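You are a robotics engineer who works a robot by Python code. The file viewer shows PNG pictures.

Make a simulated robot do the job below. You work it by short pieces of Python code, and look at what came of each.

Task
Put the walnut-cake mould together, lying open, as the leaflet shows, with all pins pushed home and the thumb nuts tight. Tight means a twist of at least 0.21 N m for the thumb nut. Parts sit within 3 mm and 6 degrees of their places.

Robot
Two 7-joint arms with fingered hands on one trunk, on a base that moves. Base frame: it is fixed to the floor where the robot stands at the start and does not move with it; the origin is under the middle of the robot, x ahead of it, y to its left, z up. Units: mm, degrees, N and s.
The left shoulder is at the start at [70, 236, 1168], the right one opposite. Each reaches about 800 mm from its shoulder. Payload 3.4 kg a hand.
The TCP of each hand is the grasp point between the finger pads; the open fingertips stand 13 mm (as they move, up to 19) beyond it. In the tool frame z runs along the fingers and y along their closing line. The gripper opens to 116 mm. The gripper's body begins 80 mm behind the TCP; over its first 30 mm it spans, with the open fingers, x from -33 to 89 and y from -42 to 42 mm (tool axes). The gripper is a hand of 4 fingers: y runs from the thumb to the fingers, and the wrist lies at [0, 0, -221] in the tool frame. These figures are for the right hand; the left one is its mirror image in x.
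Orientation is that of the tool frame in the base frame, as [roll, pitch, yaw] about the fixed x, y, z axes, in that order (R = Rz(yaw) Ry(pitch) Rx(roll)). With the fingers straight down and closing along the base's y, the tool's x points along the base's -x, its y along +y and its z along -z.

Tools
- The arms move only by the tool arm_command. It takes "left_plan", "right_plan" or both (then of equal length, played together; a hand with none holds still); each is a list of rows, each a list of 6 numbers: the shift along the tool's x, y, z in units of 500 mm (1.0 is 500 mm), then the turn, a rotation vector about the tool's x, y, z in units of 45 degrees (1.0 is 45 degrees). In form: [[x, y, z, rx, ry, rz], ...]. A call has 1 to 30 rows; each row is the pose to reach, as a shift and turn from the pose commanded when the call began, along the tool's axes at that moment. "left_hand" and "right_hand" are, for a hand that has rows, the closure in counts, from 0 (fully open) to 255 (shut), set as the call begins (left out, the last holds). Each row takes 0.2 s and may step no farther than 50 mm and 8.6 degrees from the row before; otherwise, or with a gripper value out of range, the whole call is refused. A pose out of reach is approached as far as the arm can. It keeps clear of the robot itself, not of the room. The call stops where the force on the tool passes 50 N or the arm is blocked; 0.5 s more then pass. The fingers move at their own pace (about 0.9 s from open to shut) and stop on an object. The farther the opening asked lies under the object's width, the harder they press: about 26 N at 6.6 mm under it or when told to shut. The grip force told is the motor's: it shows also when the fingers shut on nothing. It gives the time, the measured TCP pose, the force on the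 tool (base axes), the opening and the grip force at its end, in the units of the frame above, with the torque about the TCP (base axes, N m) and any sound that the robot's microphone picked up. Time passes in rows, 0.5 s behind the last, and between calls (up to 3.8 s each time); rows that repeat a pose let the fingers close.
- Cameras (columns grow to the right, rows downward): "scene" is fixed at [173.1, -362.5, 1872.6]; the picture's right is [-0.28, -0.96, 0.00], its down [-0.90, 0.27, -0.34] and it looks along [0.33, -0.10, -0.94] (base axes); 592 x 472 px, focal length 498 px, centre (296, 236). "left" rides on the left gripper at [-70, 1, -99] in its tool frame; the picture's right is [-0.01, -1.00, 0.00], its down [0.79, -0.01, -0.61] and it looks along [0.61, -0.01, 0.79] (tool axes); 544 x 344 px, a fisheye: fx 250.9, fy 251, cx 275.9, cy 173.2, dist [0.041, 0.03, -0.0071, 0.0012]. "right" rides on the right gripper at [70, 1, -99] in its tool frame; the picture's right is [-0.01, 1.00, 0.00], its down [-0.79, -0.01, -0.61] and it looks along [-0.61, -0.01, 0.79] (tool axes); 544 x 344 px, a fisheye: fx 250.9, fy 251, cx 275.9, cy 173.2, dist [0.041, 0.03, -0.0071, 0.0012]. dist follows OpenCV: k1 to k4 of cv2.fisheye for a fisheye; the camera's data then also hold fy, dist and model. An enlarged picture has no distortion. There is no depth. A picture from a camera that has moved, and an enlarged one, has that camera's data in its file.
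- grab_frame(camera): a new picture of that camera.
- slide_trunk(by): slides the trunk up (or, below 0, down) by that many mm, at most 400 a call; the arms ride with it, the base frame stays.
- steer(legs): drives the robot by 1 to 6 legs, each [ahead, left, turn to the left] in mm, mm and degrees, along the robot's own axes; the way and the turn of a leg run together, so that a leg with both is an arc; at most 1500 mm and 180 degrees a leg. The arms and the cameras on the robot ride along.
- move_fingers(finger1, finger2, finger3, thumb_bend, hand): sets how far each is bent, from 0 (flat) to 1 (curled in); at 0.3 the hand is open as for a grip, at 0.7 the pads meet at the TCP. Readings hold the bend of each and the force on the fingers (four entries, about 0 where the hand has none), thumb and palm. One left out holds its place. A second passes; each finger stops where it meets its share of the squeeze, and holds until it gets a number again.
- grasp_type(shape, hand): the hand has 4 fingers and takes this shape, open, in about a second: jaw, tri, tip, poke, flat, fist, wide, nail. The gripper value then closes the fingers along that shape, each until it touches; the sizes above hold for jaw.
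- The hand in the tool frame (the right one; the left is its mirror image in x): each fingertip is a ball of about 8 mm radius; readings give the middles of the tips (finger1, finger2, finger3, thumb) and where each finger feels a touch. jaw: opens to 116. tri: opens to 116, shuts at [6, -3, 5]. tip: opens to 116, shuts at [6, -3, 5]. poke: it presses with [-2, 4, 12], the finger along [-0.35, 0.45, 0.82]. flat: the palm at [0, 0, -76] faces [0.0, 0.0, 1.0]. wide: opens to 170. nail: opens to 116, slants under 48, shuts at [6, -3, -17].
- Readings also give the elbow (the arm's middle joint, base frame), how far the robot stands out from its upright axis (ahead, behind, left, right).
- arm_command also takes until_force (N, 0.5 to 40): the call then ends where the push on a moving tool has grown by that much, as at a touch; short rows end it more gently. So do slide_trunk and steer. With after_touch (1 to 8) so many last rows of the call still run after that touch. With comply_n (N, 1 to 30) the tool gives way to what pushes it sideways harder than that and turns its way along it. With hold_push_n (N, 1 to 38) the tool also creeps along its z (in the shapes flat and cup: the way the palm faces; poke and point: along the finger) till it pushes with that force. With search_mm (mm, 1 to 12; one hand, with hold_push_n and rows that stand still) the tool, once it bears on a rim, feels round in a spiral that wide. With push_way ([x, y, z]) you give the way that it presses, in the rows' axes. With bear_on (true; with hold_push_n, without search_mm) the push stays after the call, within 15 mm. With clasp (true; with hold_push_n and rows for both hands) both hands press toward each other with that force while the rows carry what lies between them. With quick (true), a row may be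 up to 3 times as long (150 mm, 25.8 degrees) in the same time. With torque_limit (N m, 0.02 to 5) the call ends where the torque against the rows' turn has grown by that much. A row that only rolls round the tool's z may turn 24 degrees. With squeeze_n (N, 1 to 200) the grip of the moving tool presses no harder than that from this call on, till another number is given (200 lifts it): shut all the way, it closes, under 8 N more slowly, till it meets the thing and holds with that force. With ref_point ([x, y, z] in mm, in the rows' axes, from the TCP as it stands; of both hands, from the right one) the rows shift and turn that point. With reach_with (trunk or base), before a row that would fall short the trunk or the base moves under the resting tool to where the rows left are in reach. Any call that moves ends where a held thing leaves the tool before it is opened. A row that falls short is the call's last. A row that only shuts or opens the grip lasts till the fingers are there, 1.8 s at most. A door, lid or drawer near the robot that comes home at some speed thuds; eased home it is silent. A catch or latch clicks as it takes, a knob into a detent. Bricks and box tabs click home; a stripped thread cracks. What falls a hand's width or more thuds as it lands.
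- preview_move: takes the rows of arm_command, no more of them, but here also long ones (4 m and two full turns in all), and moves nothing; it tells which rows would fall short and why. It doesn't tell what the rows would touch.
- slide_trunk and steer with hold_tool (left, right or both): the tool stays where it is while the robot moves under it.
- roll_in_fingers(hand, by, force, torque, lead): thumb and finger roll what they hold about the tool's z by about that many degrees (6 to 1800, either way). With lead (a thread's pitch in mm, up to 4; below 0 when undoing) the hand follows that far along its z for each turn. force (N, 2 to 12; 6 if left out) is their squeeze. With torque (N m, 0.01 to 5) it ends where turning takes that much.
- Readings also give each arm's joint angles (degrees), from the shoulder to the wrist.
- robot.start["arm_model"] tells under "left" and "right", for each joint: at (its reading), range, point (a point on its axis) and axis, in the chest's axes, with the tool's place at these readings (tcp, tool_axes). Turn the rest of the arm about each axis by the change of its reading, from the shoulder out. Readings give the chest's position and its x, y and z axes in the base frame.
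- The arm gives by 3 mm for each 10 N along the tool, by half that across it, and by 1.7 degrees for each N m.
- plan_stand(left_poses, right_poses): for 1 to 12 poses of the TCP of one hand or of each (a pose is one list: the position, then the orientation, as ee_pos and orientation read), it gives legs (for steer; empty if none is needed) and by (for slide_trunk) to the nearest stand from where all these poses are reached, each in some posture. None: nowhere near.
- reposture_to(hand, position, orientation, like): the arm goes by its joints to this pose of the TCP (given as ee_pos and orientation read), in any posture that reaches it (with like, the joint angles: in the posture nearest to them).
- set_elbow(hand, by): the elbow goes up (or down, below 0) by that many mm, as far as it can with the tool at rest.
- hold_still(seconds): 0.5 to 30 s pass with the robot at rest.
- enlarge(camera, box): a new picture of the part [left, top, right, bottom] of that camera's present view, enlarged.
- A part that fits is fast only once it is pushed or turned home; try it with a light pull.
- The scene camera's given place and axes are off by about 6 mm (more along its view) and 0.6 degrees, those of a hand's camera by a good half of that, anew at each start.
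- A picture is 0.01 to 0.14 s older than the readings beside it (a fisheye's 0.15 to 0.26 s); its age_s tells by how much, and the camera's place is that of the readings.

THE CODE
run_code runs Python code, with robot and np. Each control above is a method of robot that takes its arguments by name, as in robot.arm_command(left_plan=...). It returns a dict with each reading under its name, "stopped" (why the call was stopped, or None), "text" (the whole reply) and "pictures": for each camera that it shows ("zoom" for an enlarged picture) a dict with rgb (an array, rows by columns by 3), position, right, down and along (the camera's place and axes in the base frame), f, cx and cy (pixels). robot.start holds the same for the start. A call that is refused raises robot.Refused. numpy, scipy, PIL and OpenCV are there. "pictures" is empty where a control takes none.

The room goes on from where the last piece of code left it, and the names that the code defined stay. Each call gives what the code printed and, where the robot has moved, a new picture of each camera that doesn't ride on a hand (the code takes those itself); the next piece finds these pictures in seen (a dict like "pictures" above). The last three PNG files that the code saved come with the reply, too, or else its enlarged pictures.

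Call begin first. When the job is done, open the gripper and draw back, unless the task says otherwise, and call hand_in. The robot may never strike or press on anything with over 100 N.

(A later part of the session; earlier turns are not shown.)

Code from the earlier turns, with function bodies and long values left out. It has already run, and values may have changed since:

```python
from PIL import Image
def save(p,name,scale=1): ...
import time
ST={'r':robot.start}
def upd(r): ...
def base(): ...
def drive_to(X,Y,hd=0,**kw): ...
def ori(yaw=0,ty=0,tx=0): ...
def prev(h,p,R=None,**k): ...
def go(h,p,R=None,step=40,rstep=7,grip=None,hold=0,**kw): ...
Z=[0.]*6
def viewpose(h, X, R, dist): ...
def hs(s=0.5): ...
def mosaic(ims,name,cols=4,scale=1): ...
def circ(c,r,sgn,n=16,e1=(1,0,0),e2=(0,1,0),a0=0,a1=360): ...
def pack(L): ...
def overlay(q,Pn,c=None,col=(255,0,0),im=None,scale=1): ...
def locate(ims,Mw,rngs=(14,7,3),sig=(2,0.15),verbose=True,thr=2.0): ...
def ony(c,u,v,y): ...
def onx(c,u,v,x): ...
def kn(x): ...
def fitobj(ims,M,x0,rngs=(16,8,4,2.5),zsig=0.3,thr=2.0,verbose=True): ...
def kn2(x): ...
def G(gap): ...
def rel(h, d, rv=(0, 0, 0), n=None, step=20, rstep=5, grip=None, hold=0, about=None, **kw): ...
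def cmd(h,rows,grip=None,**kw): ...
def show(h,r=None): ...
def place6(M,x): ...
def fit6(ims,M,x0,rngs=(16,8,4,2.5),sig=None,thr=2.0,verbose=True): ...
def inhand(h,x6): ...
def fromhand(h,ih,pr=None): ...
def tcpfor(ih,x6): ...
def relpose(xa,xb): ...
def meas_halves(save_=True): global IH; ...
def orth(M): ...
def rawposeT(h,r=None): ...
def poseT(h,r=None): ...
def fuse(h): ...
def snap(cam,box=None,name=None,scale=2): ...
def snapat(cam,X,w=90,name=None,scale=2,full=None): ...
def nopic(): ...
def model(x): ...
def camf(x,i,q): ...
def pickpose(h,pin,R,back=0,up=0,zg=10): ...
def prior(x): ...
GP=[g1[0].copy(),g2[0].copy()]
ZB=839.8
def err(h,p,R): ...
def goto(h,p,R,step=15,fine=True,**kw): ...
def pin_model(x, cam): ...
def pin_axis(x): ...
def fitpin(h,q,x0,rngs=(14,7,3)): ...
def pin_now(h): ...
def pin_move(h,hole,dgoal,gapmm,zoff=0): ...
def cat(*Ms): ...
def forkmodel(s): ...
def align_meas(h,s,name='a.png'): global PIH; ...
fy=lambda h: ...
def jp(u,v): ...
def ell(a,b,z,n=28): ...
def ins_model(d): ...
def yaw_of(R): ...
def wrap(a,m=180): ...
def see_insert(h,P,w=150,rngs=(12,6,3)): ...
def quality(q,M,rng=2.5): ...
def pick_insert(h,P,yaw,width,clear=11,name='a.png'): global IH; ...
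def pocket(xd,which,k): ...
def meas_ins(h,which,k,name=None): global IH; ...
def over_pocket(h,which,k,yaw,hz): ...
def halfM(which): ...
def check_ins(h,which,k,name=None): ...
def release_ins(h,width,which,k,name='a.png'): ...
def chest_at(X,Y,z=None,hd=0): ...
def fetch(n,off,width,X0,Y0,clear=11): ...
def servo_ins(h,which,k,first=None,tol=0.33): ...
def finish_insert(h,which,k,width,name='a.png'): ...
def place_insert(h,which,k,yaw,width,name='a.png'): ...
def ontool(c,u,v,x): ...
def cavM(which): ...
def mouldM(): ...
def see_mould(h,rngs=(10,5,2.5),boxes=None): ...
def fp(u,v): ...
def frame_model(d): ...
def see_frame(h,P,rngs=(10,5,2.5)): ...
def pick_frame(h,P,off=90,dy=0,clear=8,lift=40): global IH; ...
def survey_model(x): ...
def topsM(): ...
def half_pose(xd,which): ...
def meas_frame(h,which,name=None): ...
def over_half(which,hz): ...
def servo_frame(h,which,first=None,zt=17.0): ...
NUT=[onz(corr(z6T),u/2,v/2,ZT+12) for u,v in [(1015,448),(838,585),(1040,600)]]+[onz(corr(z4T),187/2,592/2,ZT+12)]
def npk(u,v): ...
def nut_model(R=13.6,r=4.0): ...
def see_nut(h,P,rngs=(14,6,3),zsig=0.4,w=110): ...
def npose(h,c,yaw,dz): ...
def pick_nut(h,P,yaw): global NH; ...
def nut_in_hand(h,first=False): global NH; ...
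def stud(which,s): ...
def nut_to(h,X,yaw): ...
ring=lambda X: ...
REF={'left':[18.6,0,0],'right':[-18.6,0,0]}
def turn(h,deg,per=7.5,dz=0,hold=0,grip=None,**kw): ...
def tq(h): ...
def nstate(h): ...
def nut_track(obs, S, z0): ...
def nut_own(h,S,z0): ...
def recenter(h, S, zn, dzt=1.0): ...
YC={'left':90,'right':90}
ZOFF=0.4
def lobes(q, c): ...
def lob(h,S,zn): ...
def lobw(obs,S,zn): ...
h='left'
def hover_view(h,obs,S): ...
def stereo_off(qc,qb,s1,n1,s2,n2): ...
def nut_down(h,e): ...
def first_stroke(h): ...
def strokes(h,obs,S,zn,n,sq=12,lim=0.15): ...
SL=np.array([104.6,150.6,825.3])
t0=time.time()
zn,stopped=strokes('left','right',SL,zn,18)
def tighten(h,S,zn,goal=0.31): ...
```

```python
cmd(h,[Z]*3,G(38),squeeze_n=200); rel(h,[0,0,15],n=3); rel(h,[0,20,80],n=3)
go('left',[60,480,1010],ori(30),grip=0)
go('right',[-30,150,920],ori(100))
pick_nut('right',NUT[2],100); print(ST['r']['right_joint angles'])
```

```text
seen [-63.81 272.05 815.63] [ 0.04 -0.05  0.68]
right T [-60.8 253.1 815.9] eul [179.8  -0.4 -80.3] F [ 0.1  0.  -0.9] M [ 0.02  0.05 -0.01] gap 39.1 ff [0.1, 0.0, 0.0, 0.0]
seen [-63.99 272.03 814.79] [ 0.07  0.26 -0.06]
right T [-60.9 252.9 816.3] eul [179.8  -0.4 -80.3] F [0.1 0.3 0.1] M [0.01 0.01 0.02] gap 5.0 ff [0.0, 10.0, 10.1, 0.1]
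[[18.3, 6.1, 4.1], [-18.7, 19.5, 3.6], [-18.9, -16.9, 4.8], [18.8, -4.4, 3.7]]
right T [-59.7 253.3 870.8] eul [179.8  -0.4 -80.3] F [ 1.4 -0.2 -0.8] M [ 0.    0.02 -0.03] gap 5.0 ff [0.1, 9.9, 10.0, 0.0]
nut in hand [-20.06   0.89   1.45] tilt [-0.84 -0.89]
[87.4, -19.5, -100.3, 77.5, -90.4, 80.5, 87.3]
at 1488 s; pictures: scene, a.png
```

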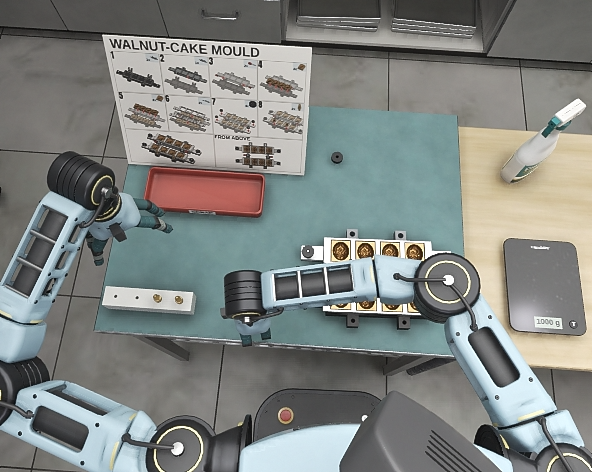

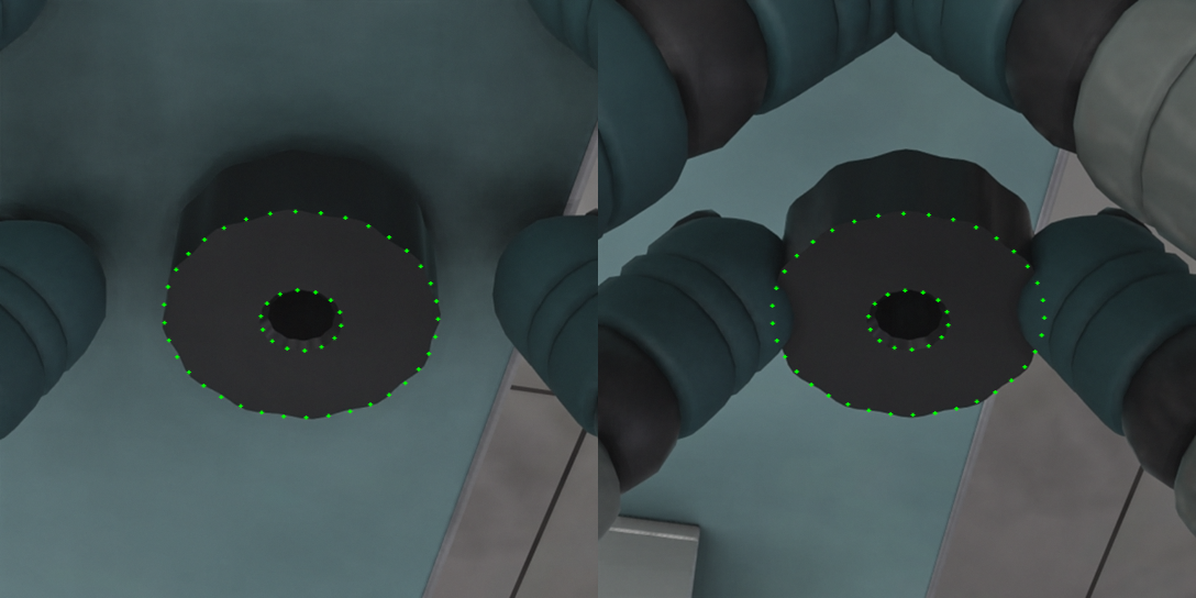

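```python
h='right'; SR=stud('dark',-1); print(SR)
rel('right',[0,0,25],n=2)
r=go('right',*nut_to('right',SR+[0,0,65],129),step=30); print(r['right_joint angles'])
R=ori(80,10); p=viewpose('left',SR+[0,0,10],R,260); print(p,prev('left',p,R).split('\n')[0])
go('left',[p[0],150,980],R); go('left',p,R); print(ST['r']['left_joint angles'])
x,qc,qb=hover_view('right','left',SR)
```

```text
[   1.61 -154.68  825.3 ]
[96.7, 66.7, -106.9, 124.4, -93.6, 79.3, 18.3]
[ 18.4  -50.28 924.7 ] every row is in reach
[75.0, 1.4, -78.0, 88.4, -102.9, 91.3, 74.5]
nut in hand [-18.16   0.84  -0.48] tilt [-0.22 -2.44]
nut - stud [ 1.68 -2.56 37.63]
at 1499 s; pictures: scene, a.png
```

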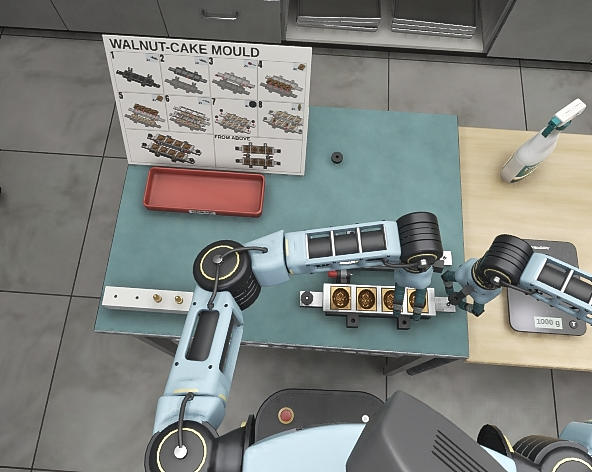

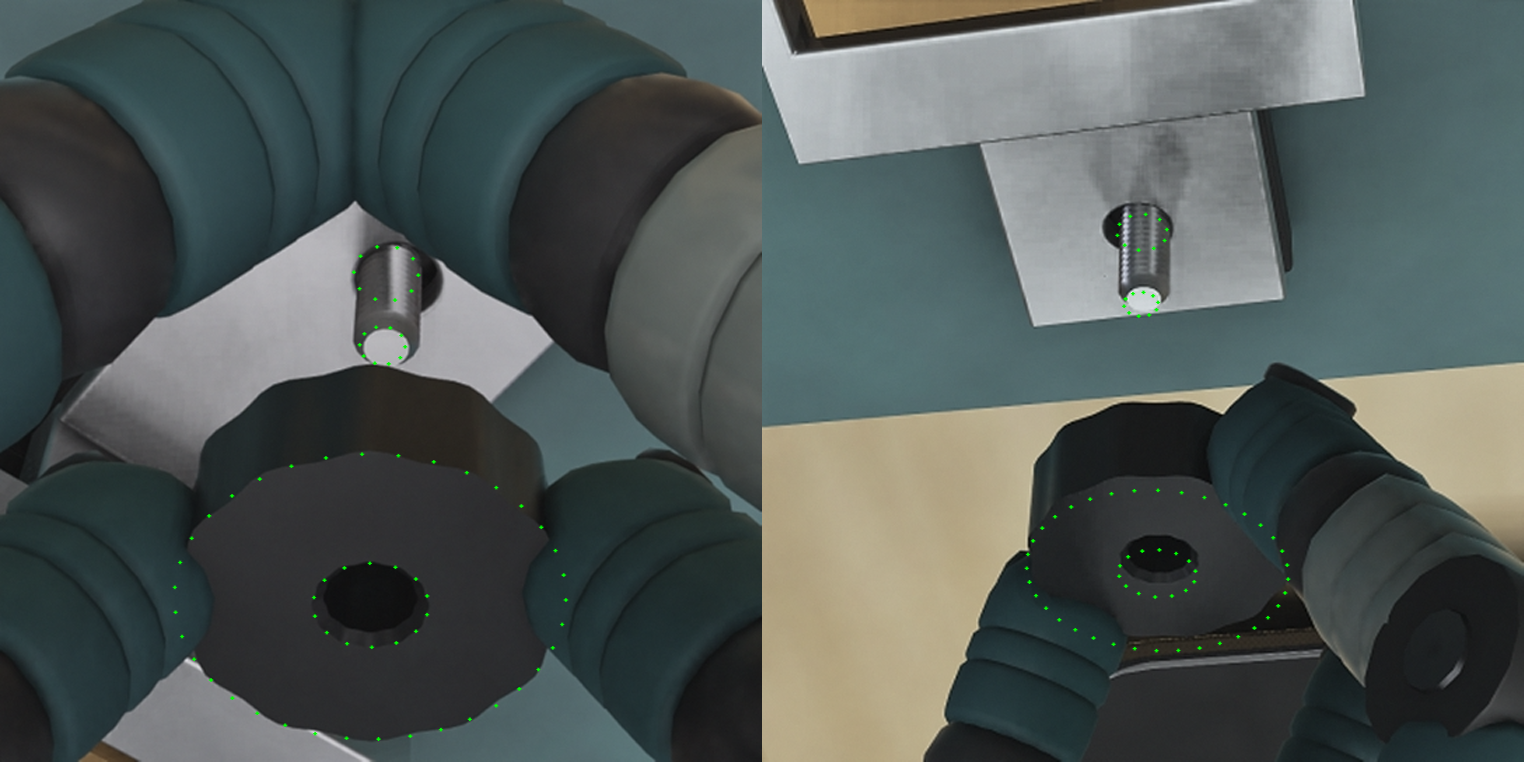

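```python
e,st=stereo_off(qc,qb,(386,347),(370,604),(1143,300),(1158,558))
r=nut_down('right',e)
qa2=snapat('right',SR+[0,0,4],90); qb2=snapat('left',SR,80)
mosaic([qa2['rgb'],qb2['rgb']],'a.png',2,0.9)
```

```text
(array([   1.53, -154.57,  824.93]), [0.37384237475020515, 0.3738423747502175]) (array([   3.19, -156.47,  861.65]), [0.36512565756960746, 0.36512565756961574]) [ 1.66 -1.9  36.71]
TXT: stopped in row 16 (right hand): the force on the tool changed by as much as was asked; the commanded pose now lies on the row's line, as far along as the tool got
axis [   2.  -154.1  831.9] yaw 129.4 F [ 0.5 -0.5 -2. ] tq 0.011 ff [10.3, 10.7]
at 1506 s; pictures: scene, a.png
```

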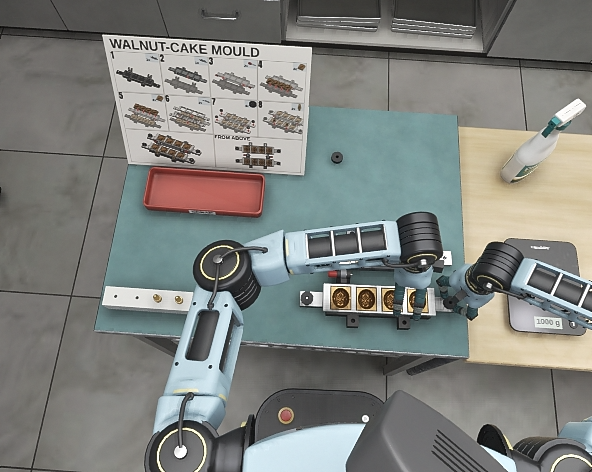

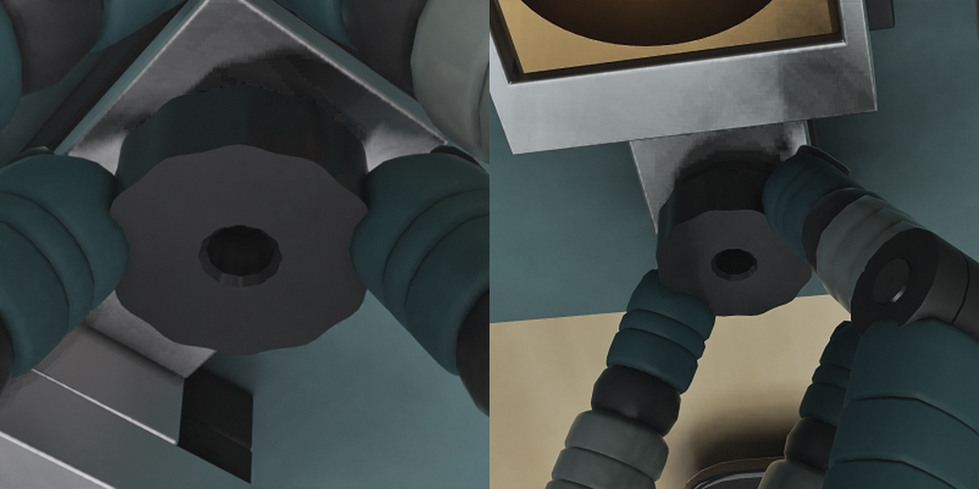

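```python
NH=np.array([-19.0,0.8,0.5])
first_stroke('right')
zn,stopped=strokes('right','left',SR,829.5,5)
q=snapat('left',SR,80,'a.png',0.9)
```

```text
axis [   0.8 -154.2  830.3] yaw 51.4 F [-1.1 -0.5  2.7] tq 0.008 ff [11.7, 11.1]
830.32/0.04/831.2 830.06/0.02/830.4 830.24/0.00/829.3 830.12/0.04/830.9 829.87/0.00/829.9
axis [   1.6 -155.2  829.9] yaw 50.6 F [-3.7 -2.2 -0.8] tq 0.003 ff [9.8, 9.7]
at 1574 s; pictures: scene, a.png
```

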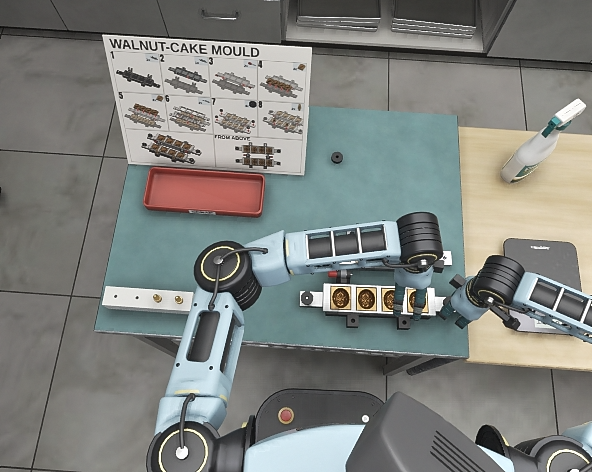

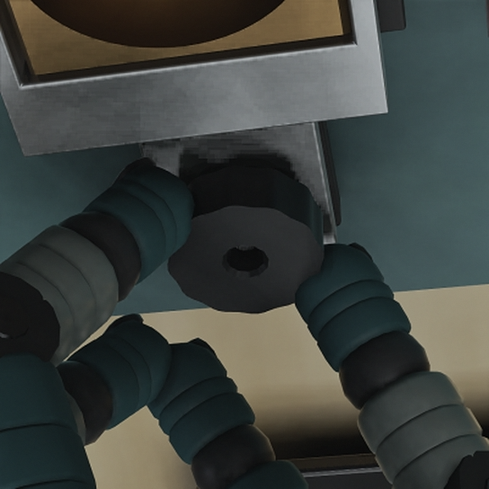

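```python
i0=q['rgb']
zn,stopped=strokes('right','left',SR,zn,5)
q=snapat('left',SR,80); mosaic([i0,q['rgb']],'a.png',2,0.9)
```

```text
829.53/0.08/830.2 829.43/0.01/830.2 829.05/0.02/830.1 829.17/0.01/831.1 828.98/0.06/829.6
axis [   1.3 -155.1  829.6] yaw 51.1 F [-0.9 -0.1 -1. ] tq 0.058 ff [10.7, 10.1]
at 1635 s; pictures: scene, a.png
```

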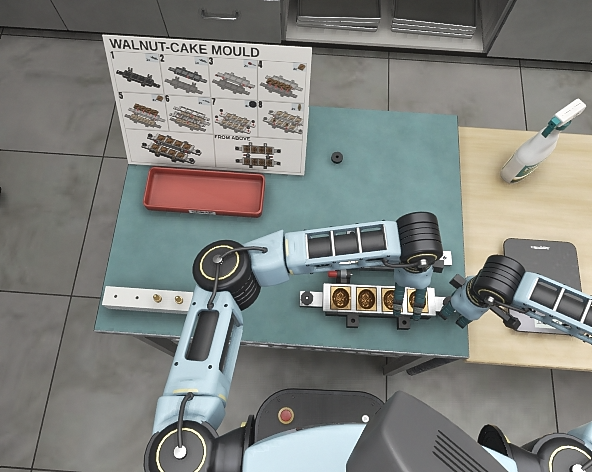

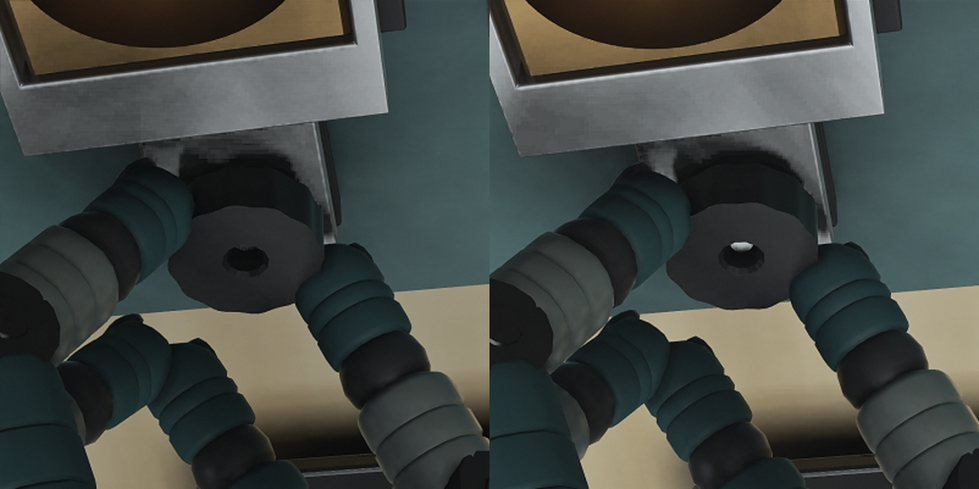

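```python
ZOFF=-0.3
zn,stopped=strokes('right','left',SR,zn,16)
q=snapat('left',SR,80,'a.png',0.9)
```

```text
TXT: stopped in row 7 (right hand): the torque grew by the amount asked; the commanded pose is now the measured one
828.56/0.05/827.8 828.35/0.02/829.0 828.14/0.02/828.8 827.98/0.02/827.0 827.68/0.03/829.4 827.46/-0.00/827.5 827.50/0.07/827.2 827.00/0.03/826.9 826.92/0.09/827.5
axis [   2.8 -154.   827.5] yaw 86.8 F [ 0.7 -0.2 -0.2] tq 0.093 ff [11.4, 11.5]
at 1737 s; pictures: scene, a.png
```

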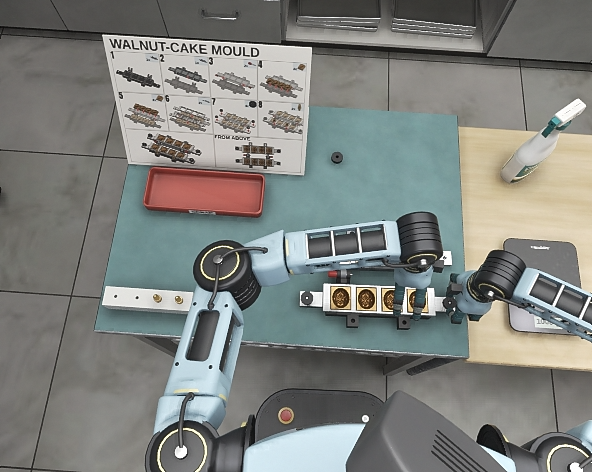

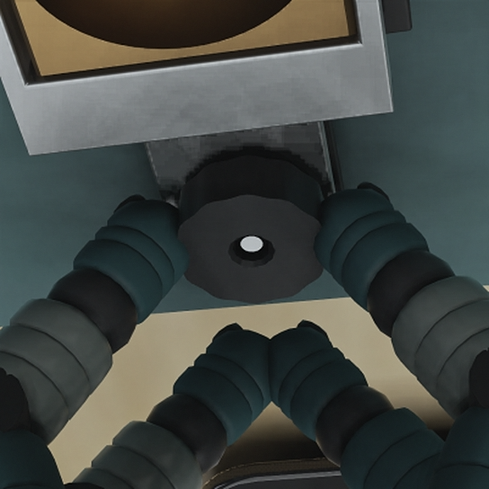

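```python
print(tighten('right',SR,825.5)); save(nut_own('right',SR,825.5)[1],'a.png',0.9)
```

```text
open axis [   0.8 -152.5  826.5] yaw 115.7 F [-0.6 -0.8  0.5] tq -0.016 ff [0.0, 0.0] phase -6.1 d [ 0.1  0.6 -0.4]
   yaw 113 tq 0.067 nut turned 1.1 [-2.2  4.8 -1.6]
   yaw 110 tq 0.125 nut turned 1.5 [-0.3  6.2 -2.1]
   yaw 107 tq 0.103 nut turned 0.5 [ 0.6  4.3 -2.1]
   yaw 104 tq 0.084 nut turned 0.4 [ 0.5  3.2 -1.3]
   yaw 101 tq 0.018 nut turned 0.6 [-0.7  0.1 -1.2]
   yaw 98 tq 0.114 nut turned 0.1 [ 0.7  0.4 -0.7]
   yaw 95 tq 0.152 nut turned 0.0 [ 1.1  1.2 -1.9]
   yaw 92 tq 0.185 nut turned 2.7 [ 0.8 -0.2 -1.3]
   yaw 89 tq 0.195 nut turned 4.6 [ 0.8  0.4 -1. ]
   yaw 86 tq 0.187 nut turned 6.3 [0.9 0.1 0. ]
   yaw 83 tq 0.248 nut turned 10.1 [ 2.  -0.1 -0.5]
   yaw 80 tq 0.190 nut turned 11.8 [ 1.  -0.3 -0.7]
   yaw 77 tq 0.226 nut turned 14.0 [ 1.   0.7 -0.5]
   yaw 74 tq 0.223 nut turned 15.6 [ 1.6 -0.9 -0.8]
   yaw 71 tq 0.252 nut turned 17.8 [ 3.1  0.3 -1.6]
   yaw 68 tq 0.213 nut turned 20.3 [ 2.2  0.7 -0.8]
   yaw 65 tq 0.264 nut turned 23.1 [ 1.6 -2.1 -1. ]
   yaw 62 tq 0.289 nut turned 25.8 [ 4.1 -0.1  0.5]
(np.float64(0.2551890241546859), np.float64(25.76671640573097))
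at 1763 s; pictures: scene, a.png
```

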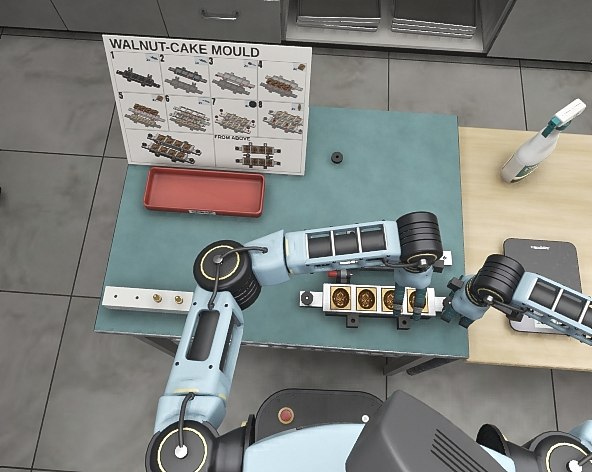

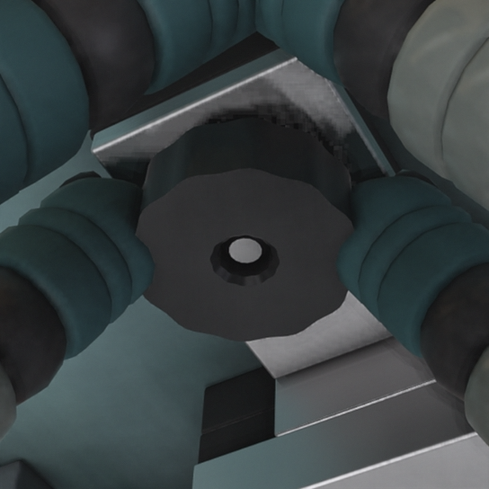

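```python
print(tighten('right',SR,825.5)); nopic()
```

```text
open axis [   1.4 -152.5  825.3] yaw 119.9 F [ 0.8 -0.1  0.5] tq 0.002 ff [0.0, 0.0] phase -1.8 d [ 0.2 -0.5  0.3]
   yaw 117 tq 0.064 nut turned -0.4 [ 1.6  0.9 -1. ]
   yaw 114 tq 0.120 nut turned 0.3 [ 0.4  1.7 -1.5]
   yaw 112 tq 0.202 nut turned 0.7 [ 3.9  0.8 -0.3]
   yaw 108 tq 0.222 nut turned 1.0 [ 1.6 -0.9 -0.3]
   yaw 106 tq 0.256 nut turned 2.0 [1.2 0.9 0. ]
   yaw 103 tq 0.265 nut turned 4.2 [ 1.5  1.8 -1.5]
   yaw 100 tq 0.304 nut turned 7.6 [ 0.6  0.6 -0.4]
   yaw 97 tq 0.298 nut turned 8.8 [ 2.7 -0.7 -0.8]
   yaw 94 tq 0.272 nut turned 11.1 [ 1.8 -0.6 -0.9]
   yaw 91 tq 0.286 nut turned 13.9 [ 1.4 -0.7 -0.5]
   yaw 88 tq 0.322 nut turned 15.6 [ 1.2 -0.7 -0.8]
   yaw 85 tq 0.322 nut turned 18.2 [ 1.6 -0.8 -0.8]
   yaw 82 tq 0.372 nut turned 21.4 [1.8 0.3 0. ]
(np.float64(0.33882810453270285), np.float64(21.362582498216693))
at 1804 s; pictures: scene, n.png
```

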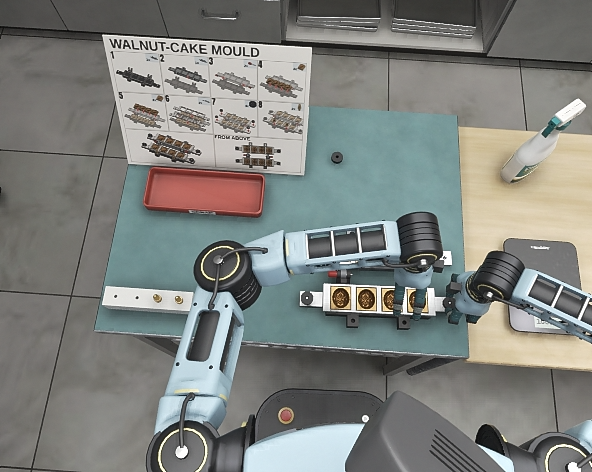

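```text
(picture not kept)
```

```python
cmd(h,[Z]*3,G(38),squeeze_n=200); rel(h,[0,0,15],n=3); rel(h,[0,-20,130],n=4)
go('left',[0,100,1000],ori(40)); go('left',[-70,330,1040],ori(10,0),grip=0)
go('right',[-20,-300,1000],ori(100))
r=drive_to(-520,80,0)
r=upd(robot.steer(legs=[[0,0,55]])); print(base())
r=drive_to(-520,100,55)
go('right',[170,40,900],ori(100)); print(ST['r']['right_joint angles'])
r=drive_to(-385,100,55); show('right')
P=NUT[3]; print(prev('right',*npose('right',P,100,1)).split('\n')[0])
pick_nut('right',P,100); print(ST['r']['right_joint angles'])
```

```text
base (array([-518.25,   84.12]), -0.6000000000000014) None
(array([-519.23,   83.58]), 54.5)
base (array([-523.42,  103.47]), 54.6) None
[74.4, 97.5, -83.7, 86.5, -87.3, 80.7, 33.3]
base (array([-380.9 ,   95.76]), 54.6) None
right T [309.   34.2 900.8] eul [-179.8    0.   -80.1] F [-1.4  0.3 -0.1] M [ 0.03 -0.    0.  ] gap 39.0 ff [0.1, 0.0, 0.0, 0.1]
every row is in reach
seen [349.72  86.4  814.84] [-2.42 -1.17  2.14]
right T [352.6  67.7 817.2] eul [179.8  -0.  -80. ] F [-0.5  0.2  0.1] M [-0.02 -0.03 -0.01] gap 39.2 ff [0.0, 0.1, 0.1, 0.0]
seen [349.71  86.97 815.63] [ 0.37  0.54 -0.54]
right T [353.   67.5 816.9] eul [179.8   0.  -80. ] F [-0.4 -0.3 -0.8] M [ 0.01 -0.02 -0.02] gap 4.4 ff [0.1, 9.7, 9.6, 0.0]
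[[19.3, 7.1, 3.7], [-19.3, 16.7, 3.4], [-19.6, -20.3, 4.3], [18.0, -3.5, 4.1]]
right T [351.4  66.2 870.4] eul [179.8   0.  -80. ] F [ 0.2 -0.3 -0.6] M [-0.05  0.02 -0.02] gap 4.4 ff [0.0, 9.6, 9.7, 0.1]
nut in hand [-19.25  -1.48   1.01] tilt [-1.01  0.34]
[71.2, 84.3, -82.3, 69.1, -87.7, 79.0, 28.8]
at 1837 s; pictures: scene, a.png
```

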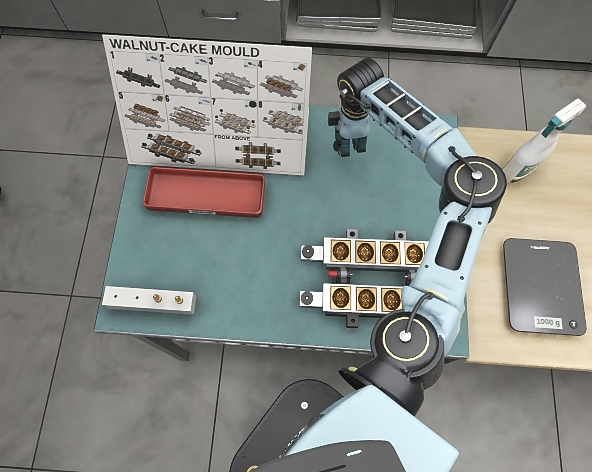

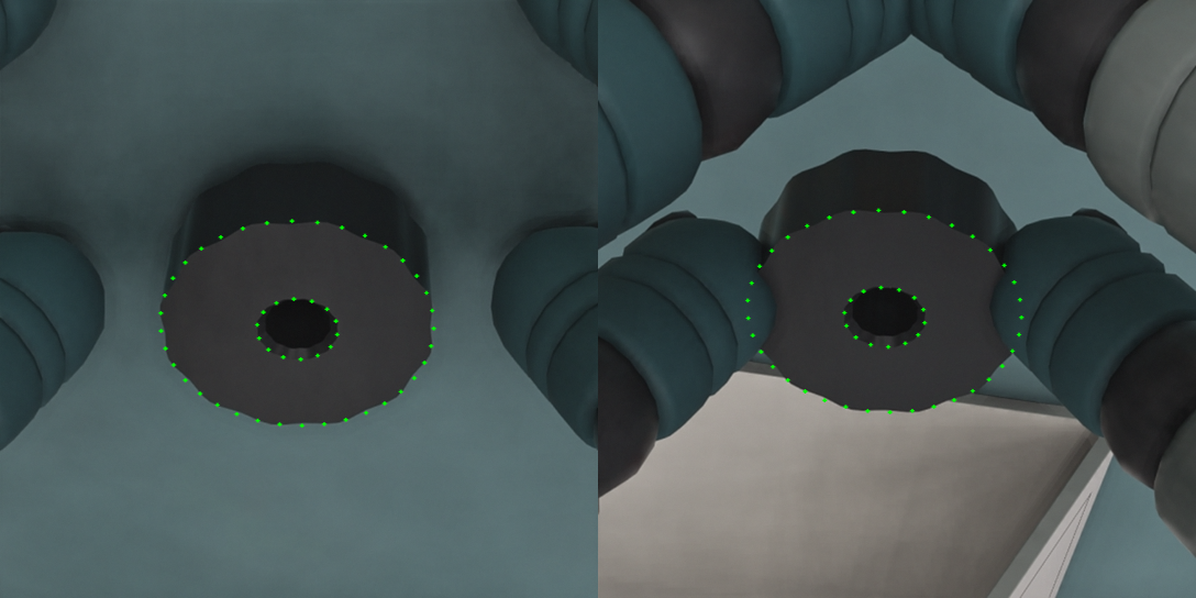

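```python
go('right',[230,20,960],ori(100),step=30)
r=drive_to(-520,80,55)
r=upd(robot.steer(legs=[[0,0,-55]])); print(base())
go('right',[-150,-250,960],ori(90),step=30)
r=drive_to(-350,50,0)
SR2=stud('light',-1); print(SR2)
r=go('right',*nut_to('right',SR2+[0,0,65],129),step=30); print(r['right_joint angles'])
R=ori(85,10); p=viewpose('left',SR2+[0,0,10],R,260); print(p,prev('left',p,R).split('\n')[0])
go('left',[p[0],150,980],R); go('left',p,R); print(ST['r']['left_joint angles'])
x,qc,qb=hover_view('right','left',SR2)
```

```text
base (array([-522.64,   79.91]), 54.199999999999996) None
(array([-521.54,   78.17]), -0.7000000000000028)
base (array([-348.67,   51.47]), -0.10000000000000142) None
[ 106.33 -154.23  825.3 ]
[71.0, 52.3, -75.6, 104.3, -101.5, 92.4, 11.3]
[113.95 -48.77 924.7 ] every row is in reach
[83.3, 2.4, -85.0, 74.7, -93.8, 83.5, 66.8]
nut in hand [-20.35  -2.06   2.35] tilt [-1.31  0.16]
nut - stud [ 0.75  1.98 33.42]
at 1858 s; pictures: scene, a.png
```

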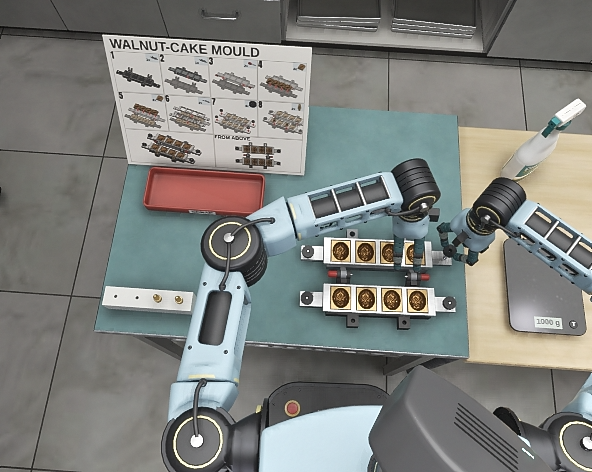

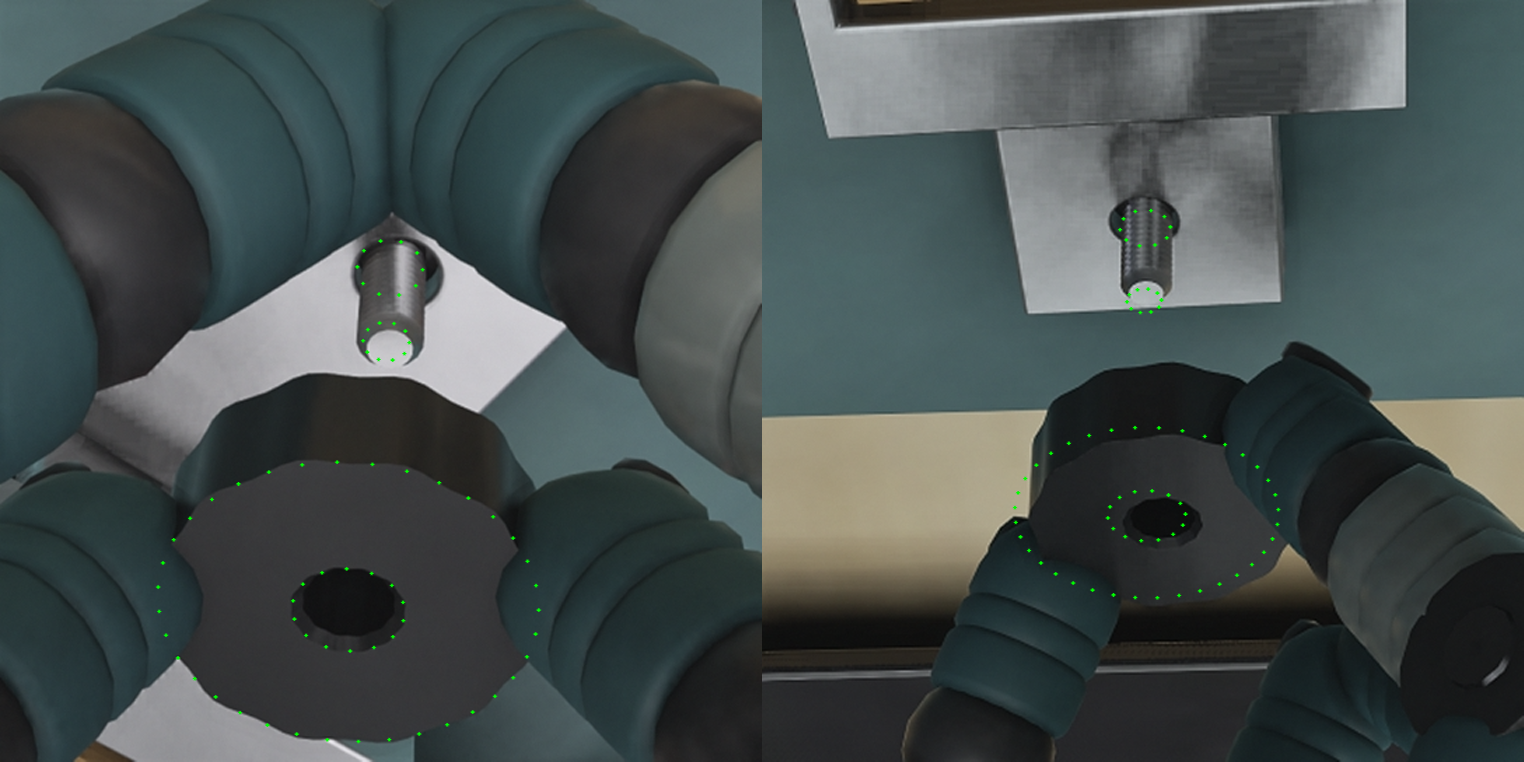

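```python
e,st=stereo_off(qc,qb,(390,348),(348,610),(1146,295),(1163,522))
r=nut_down('right',e)
NH=np.array([-19.3,-1.7,1.0])
qa2=snapat('right',SR2+[0,0,4],90); qb2=snapat('left',SR2,80)
mosaic([qa2['rgb'],qb2['rgb']],'a.png',2,0.9)
```

```text
(array([ 106.12, -153.76,  825.07]), [0.5166179460509424, 0.5166179460509128]) (array([ 108.22, -152.87,  859.44]), [0.6330008348966888, 0.6330008348968091]) [ 2.1   0.89 34.38]
TXT: stopped in row 16 (right hand): the force on the tool changed by as much as was asked; the commanded pose now lies on the row's line, as far along as the tool got
axis [ 104.2 -155.   832. ] yaw 129.3 F [ 0.3 -0.3 -1.6] tq -0.019 ff [9.8, 10.0]
at 1865 s; pictures: scene, a.png
```

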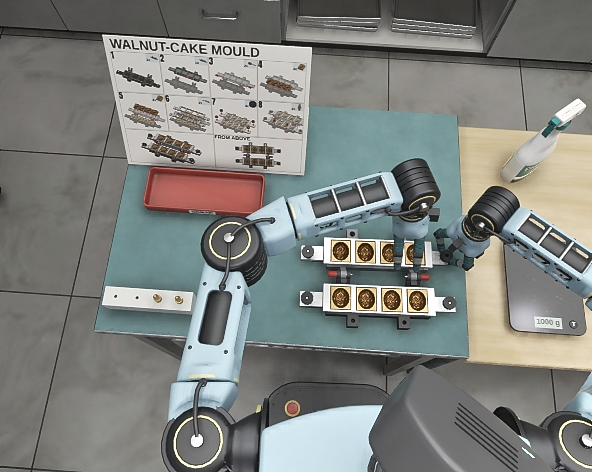

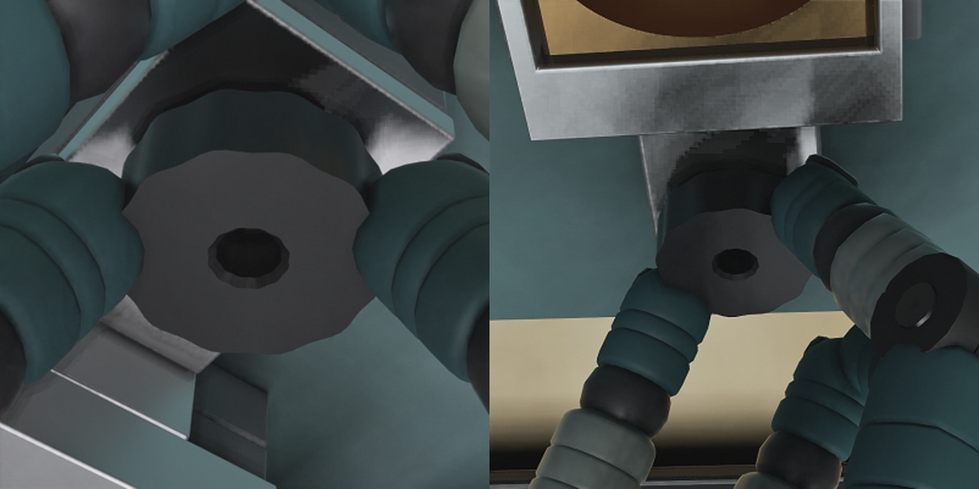

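```python
SR2=np.array([106.2,-153.9,825.3]); ZOFF=0
first_stroke('right')
zn,stopped=strokes('right','left',SR2,829.8,10)
q=snapat('left',SR2,80,'a.png',0.8)
```

```text
axis [ 104.8 -152.3  830.5] yaw 51.2 F [ 0.8 -1.2  2.2] tq 0.028 ff [10.6, 11.7]
830.33/0.02/829.8 830.11/0.03/829.9 829.92/0.06/830.0 829.71/0.02/828.5 829.57/0.04/829.4 829.30/0.01/830.7 829.10/0.01/829.8 828.81/0.03/829.2 828.61/0.05/828.5 828.34/0.01/828.9
axis [ 105.4 -153.6  829. ] yaw 50.9 F [ 0.  -1.7  0. ] tq 0.010 ff [10.4, 11.0]
at 1977 s; pictures: scene, a.png
```

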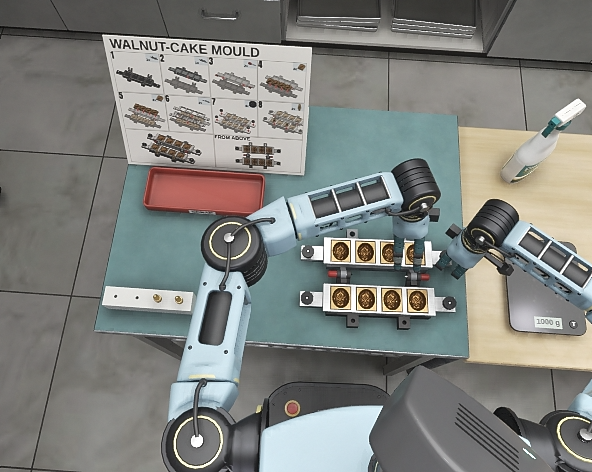

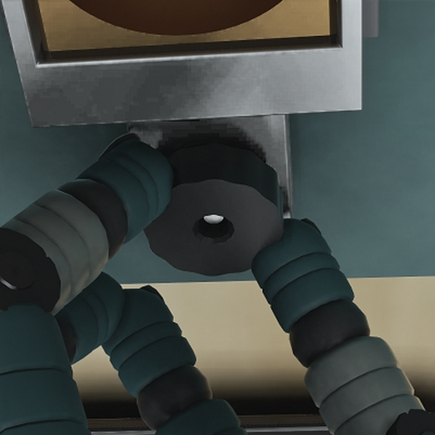

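```python
zn,stopped=strokes('right','left',SR2,zn,12)
if stopped: print(tighten('right',SR2,825.5))
q=snapat('left',SR2,80,'a.png',0.8)
```

```text
TXT: stopped in row 10 (right hand): the torque grew by the amount asked; the commanded pose is now the measured one
828.18/0.02/828.8 828.04/0.03/828.7 827.77/0.07/829.5 827.40/0.01/826.7 827.24/0.04/828.0 827.05/0.02/827.6 826.91/0.03/827.4 826.67/0.03/826.1 826.61/0.14/826.5
axis [ 105.  -153.2  826.6] yaw 62.9 F [-0.7 -0.  -0.8] tq 0.138 ff [11.6, 11.3]
open axis [ 105.2 -152.7  825.5] yaw 116.9 F [-0.  -0.3  0. ] tq -0.003 ff [0.0, 0.1] phase -4.5 d [ 0.4  0.1 -0.4]
   yaw 114 tq 0.162 nut turned 0.3 [-1.  -0.1 -1.1]
   yaw 112 tq 0.215 nut turned 2.2 [ 0.4 -0.4 -1.2]
   yaw 109 tq 0.260 nut turned 4.5 [-1.  -0.4 -0.2]
   yaw 106 tq 0.256 nut turned 7.5 [ 0.6 -0.8 -1. ]
   yaw 102 tq 0.206 nut turned 9.8 [ 0.5  1.5 -1.1]
   yaw 100 tq 0.285 nut turned 12.5 [ 0.9 -0.3 -1.4]
   yaw 96 tq 0.280 nut turned 14.7 [ 0.5  0.5 -0.3]
   yaw 93 tq 0.266 nut turned 16.7 [ 1.4  1.  -0.1]
   yaw 90 tq 0.263 nut turned 20.1 [ 0.2 -0.6  0.2]
   yaw 87 tq 0.309 nut turned 22.5 [ 1.5 -0.8 -0.7]
   yaw 85 tq 0.282 nut turned 24.6 [ 0.7 -0.1  0.1]
   yaw 82 tq 0.296 nut turned 26.7 [-1.2  0.8 -0.8]
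   yaw 79 tq 0.330 nut turned 30.3 [-0.  -0.2 -1.6]
   yaw 76 tq 0.333 nut turned 32.3 [-1.4  0.4 -0.3]
(np.float64(0.3197509771298686), np.float64(32.288485184219695))
at 2131 s; pictures: scene, a.png
```

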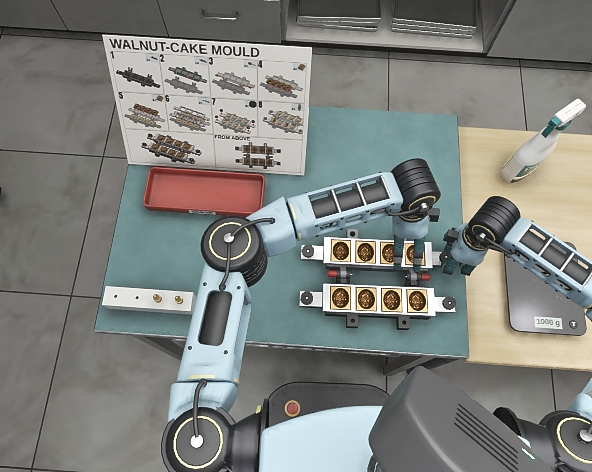

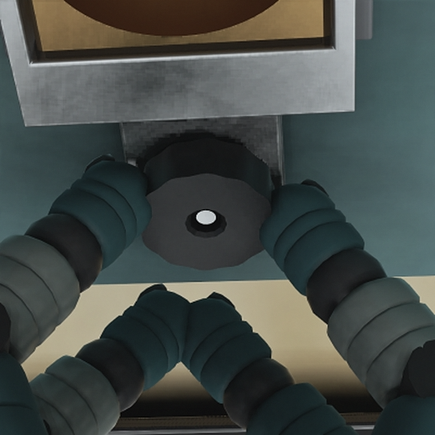

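```python
cmd('right',[Z]*3,G(38),squeeze_n=200); rel('right',[0,0,15],n=3); rel('right',[0,-30,130],n=4,grip=0)
go('left',[80,150,980],ori(85,5))
r=drive_to(-410,150,0)
PG=np.array([-19,0,4.5]); ZG=17.5
def gpose(P,yaw,dz=0): R=ori(yaw); return np.array([P[0],P[1],ZB+ZG+dz])-R@PG,R
go('left',*gpose(GP[1],90,70),grip=G(23),step=30); hs(0.5)
goto('left',*gpose(GP[1],90,32),step=10); show('left'); print(ST['r']['left_joint angles'])
def gp_rings(P): return np.r_[pack(circ([P[0],P[1],ZB],7.25,0,16)+circ([P[0],P[1],ZB+10],7.25,0,16))[0],[[P[0],P[1],871.4]]]
q=snapat('left',GP[1]-[0,0,15],110); Image.fromarray(overlay(q,gp_rings(GP[1]),col=(0,255,0),scale=1.5)).save('a.png')
```

```text
base (array([-412.49,  150.49]), 0.0) None
left T [-18.8 395.1 895.2] eul [-179.9    0.2  -89.7] F [-0.3  0.4  0.8] M [-0.01 -0.01  0.02] gap 22.3 ff [0.0, 0.1, 0.0, 0.0]
[76.6, 68.1, -83.9, 123.9, -98.0, 87.7, 56.2]
at 2147 s; pictures: scene, a.png
```

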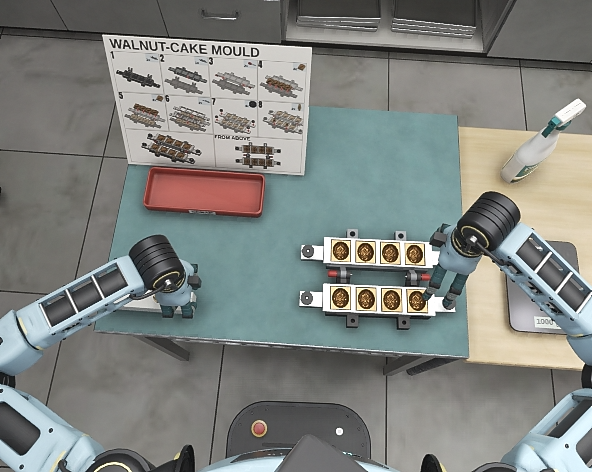

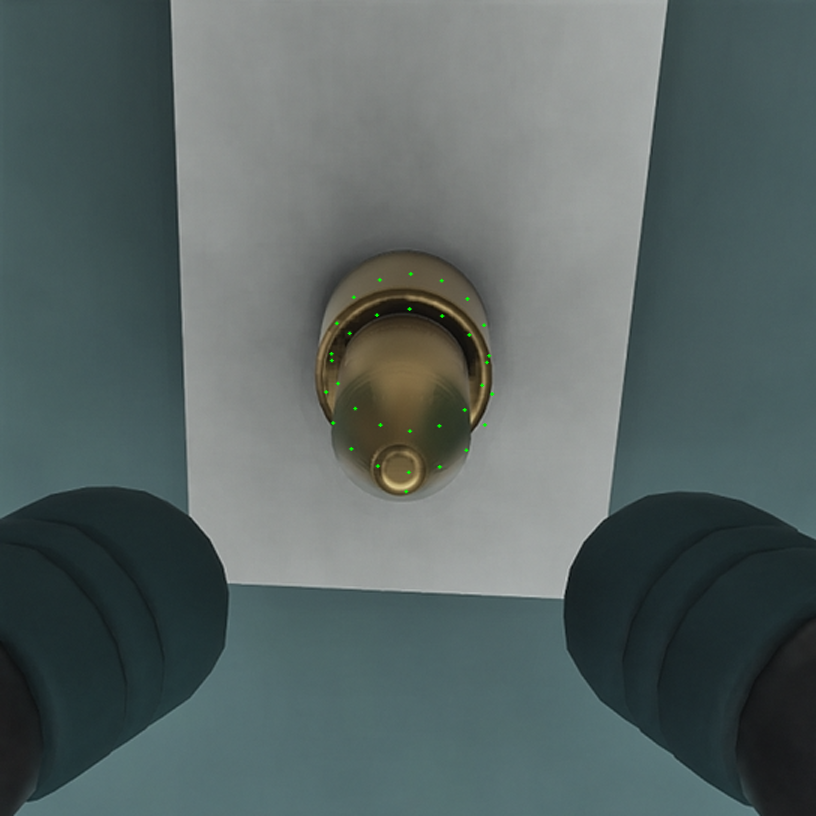

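```python
print(GP,PG,ZG,ZB)
hs(0.5); show('left'); show('right')
q=snap('left',None,'a.png',2)
```

```text
[array([-16.62, 459.37, 871.3 ]), array([-18.12, 414.11, 871.56])] [-19.    0.    4.5] 17.5 839.8
left T [-18.6 395.6 895.5] eul [-179.9    0.2  -89.7] F [0.1 0.1 0. ] M [ 0.02 -0.03  0.  ] gap 22.3 ff [0.1, 0.0, 0.0, 0.0]
right T [  38.9 -102.1  971.8] eul [-179.9    0.3 -104.9] F [-0.1 -0.3  0.4] M [ 0.02 -0.02 -0.05] gap 115.4 ff [0.0, 0.0, 0.0, 0.1]
at 2147 s; pictures: scene, a.png
```

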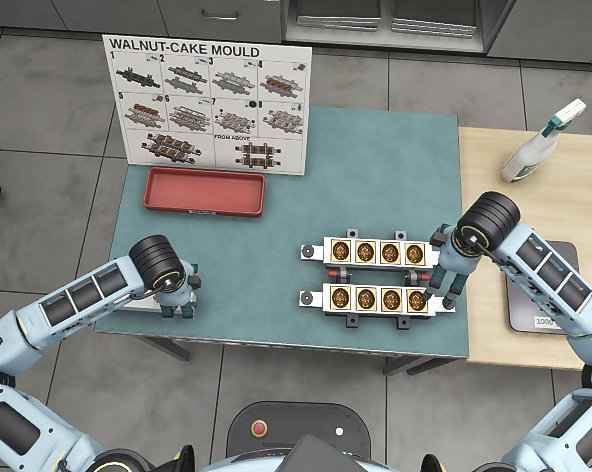

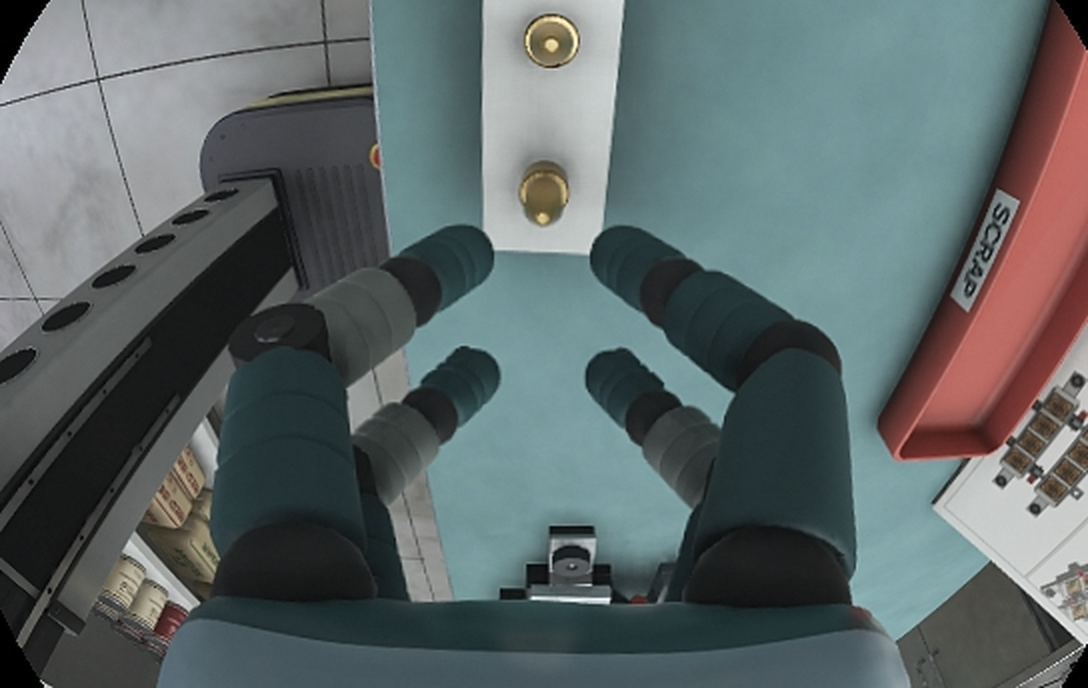

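```python
q1=snap('scene',[240,92,320,156],'a.png',1.6)
q2=snap('scene',[125,110,300,185],'b.png',2)
q3=snapat('left',[GP[1][0],GP[1][1],858],110)
save({'rgb':overlay(q3,gp_rings(GP[1]),scale=2)},'c.png',1)
```

```text
at 2147 s; pictures: a.png, b.png, c.png
```

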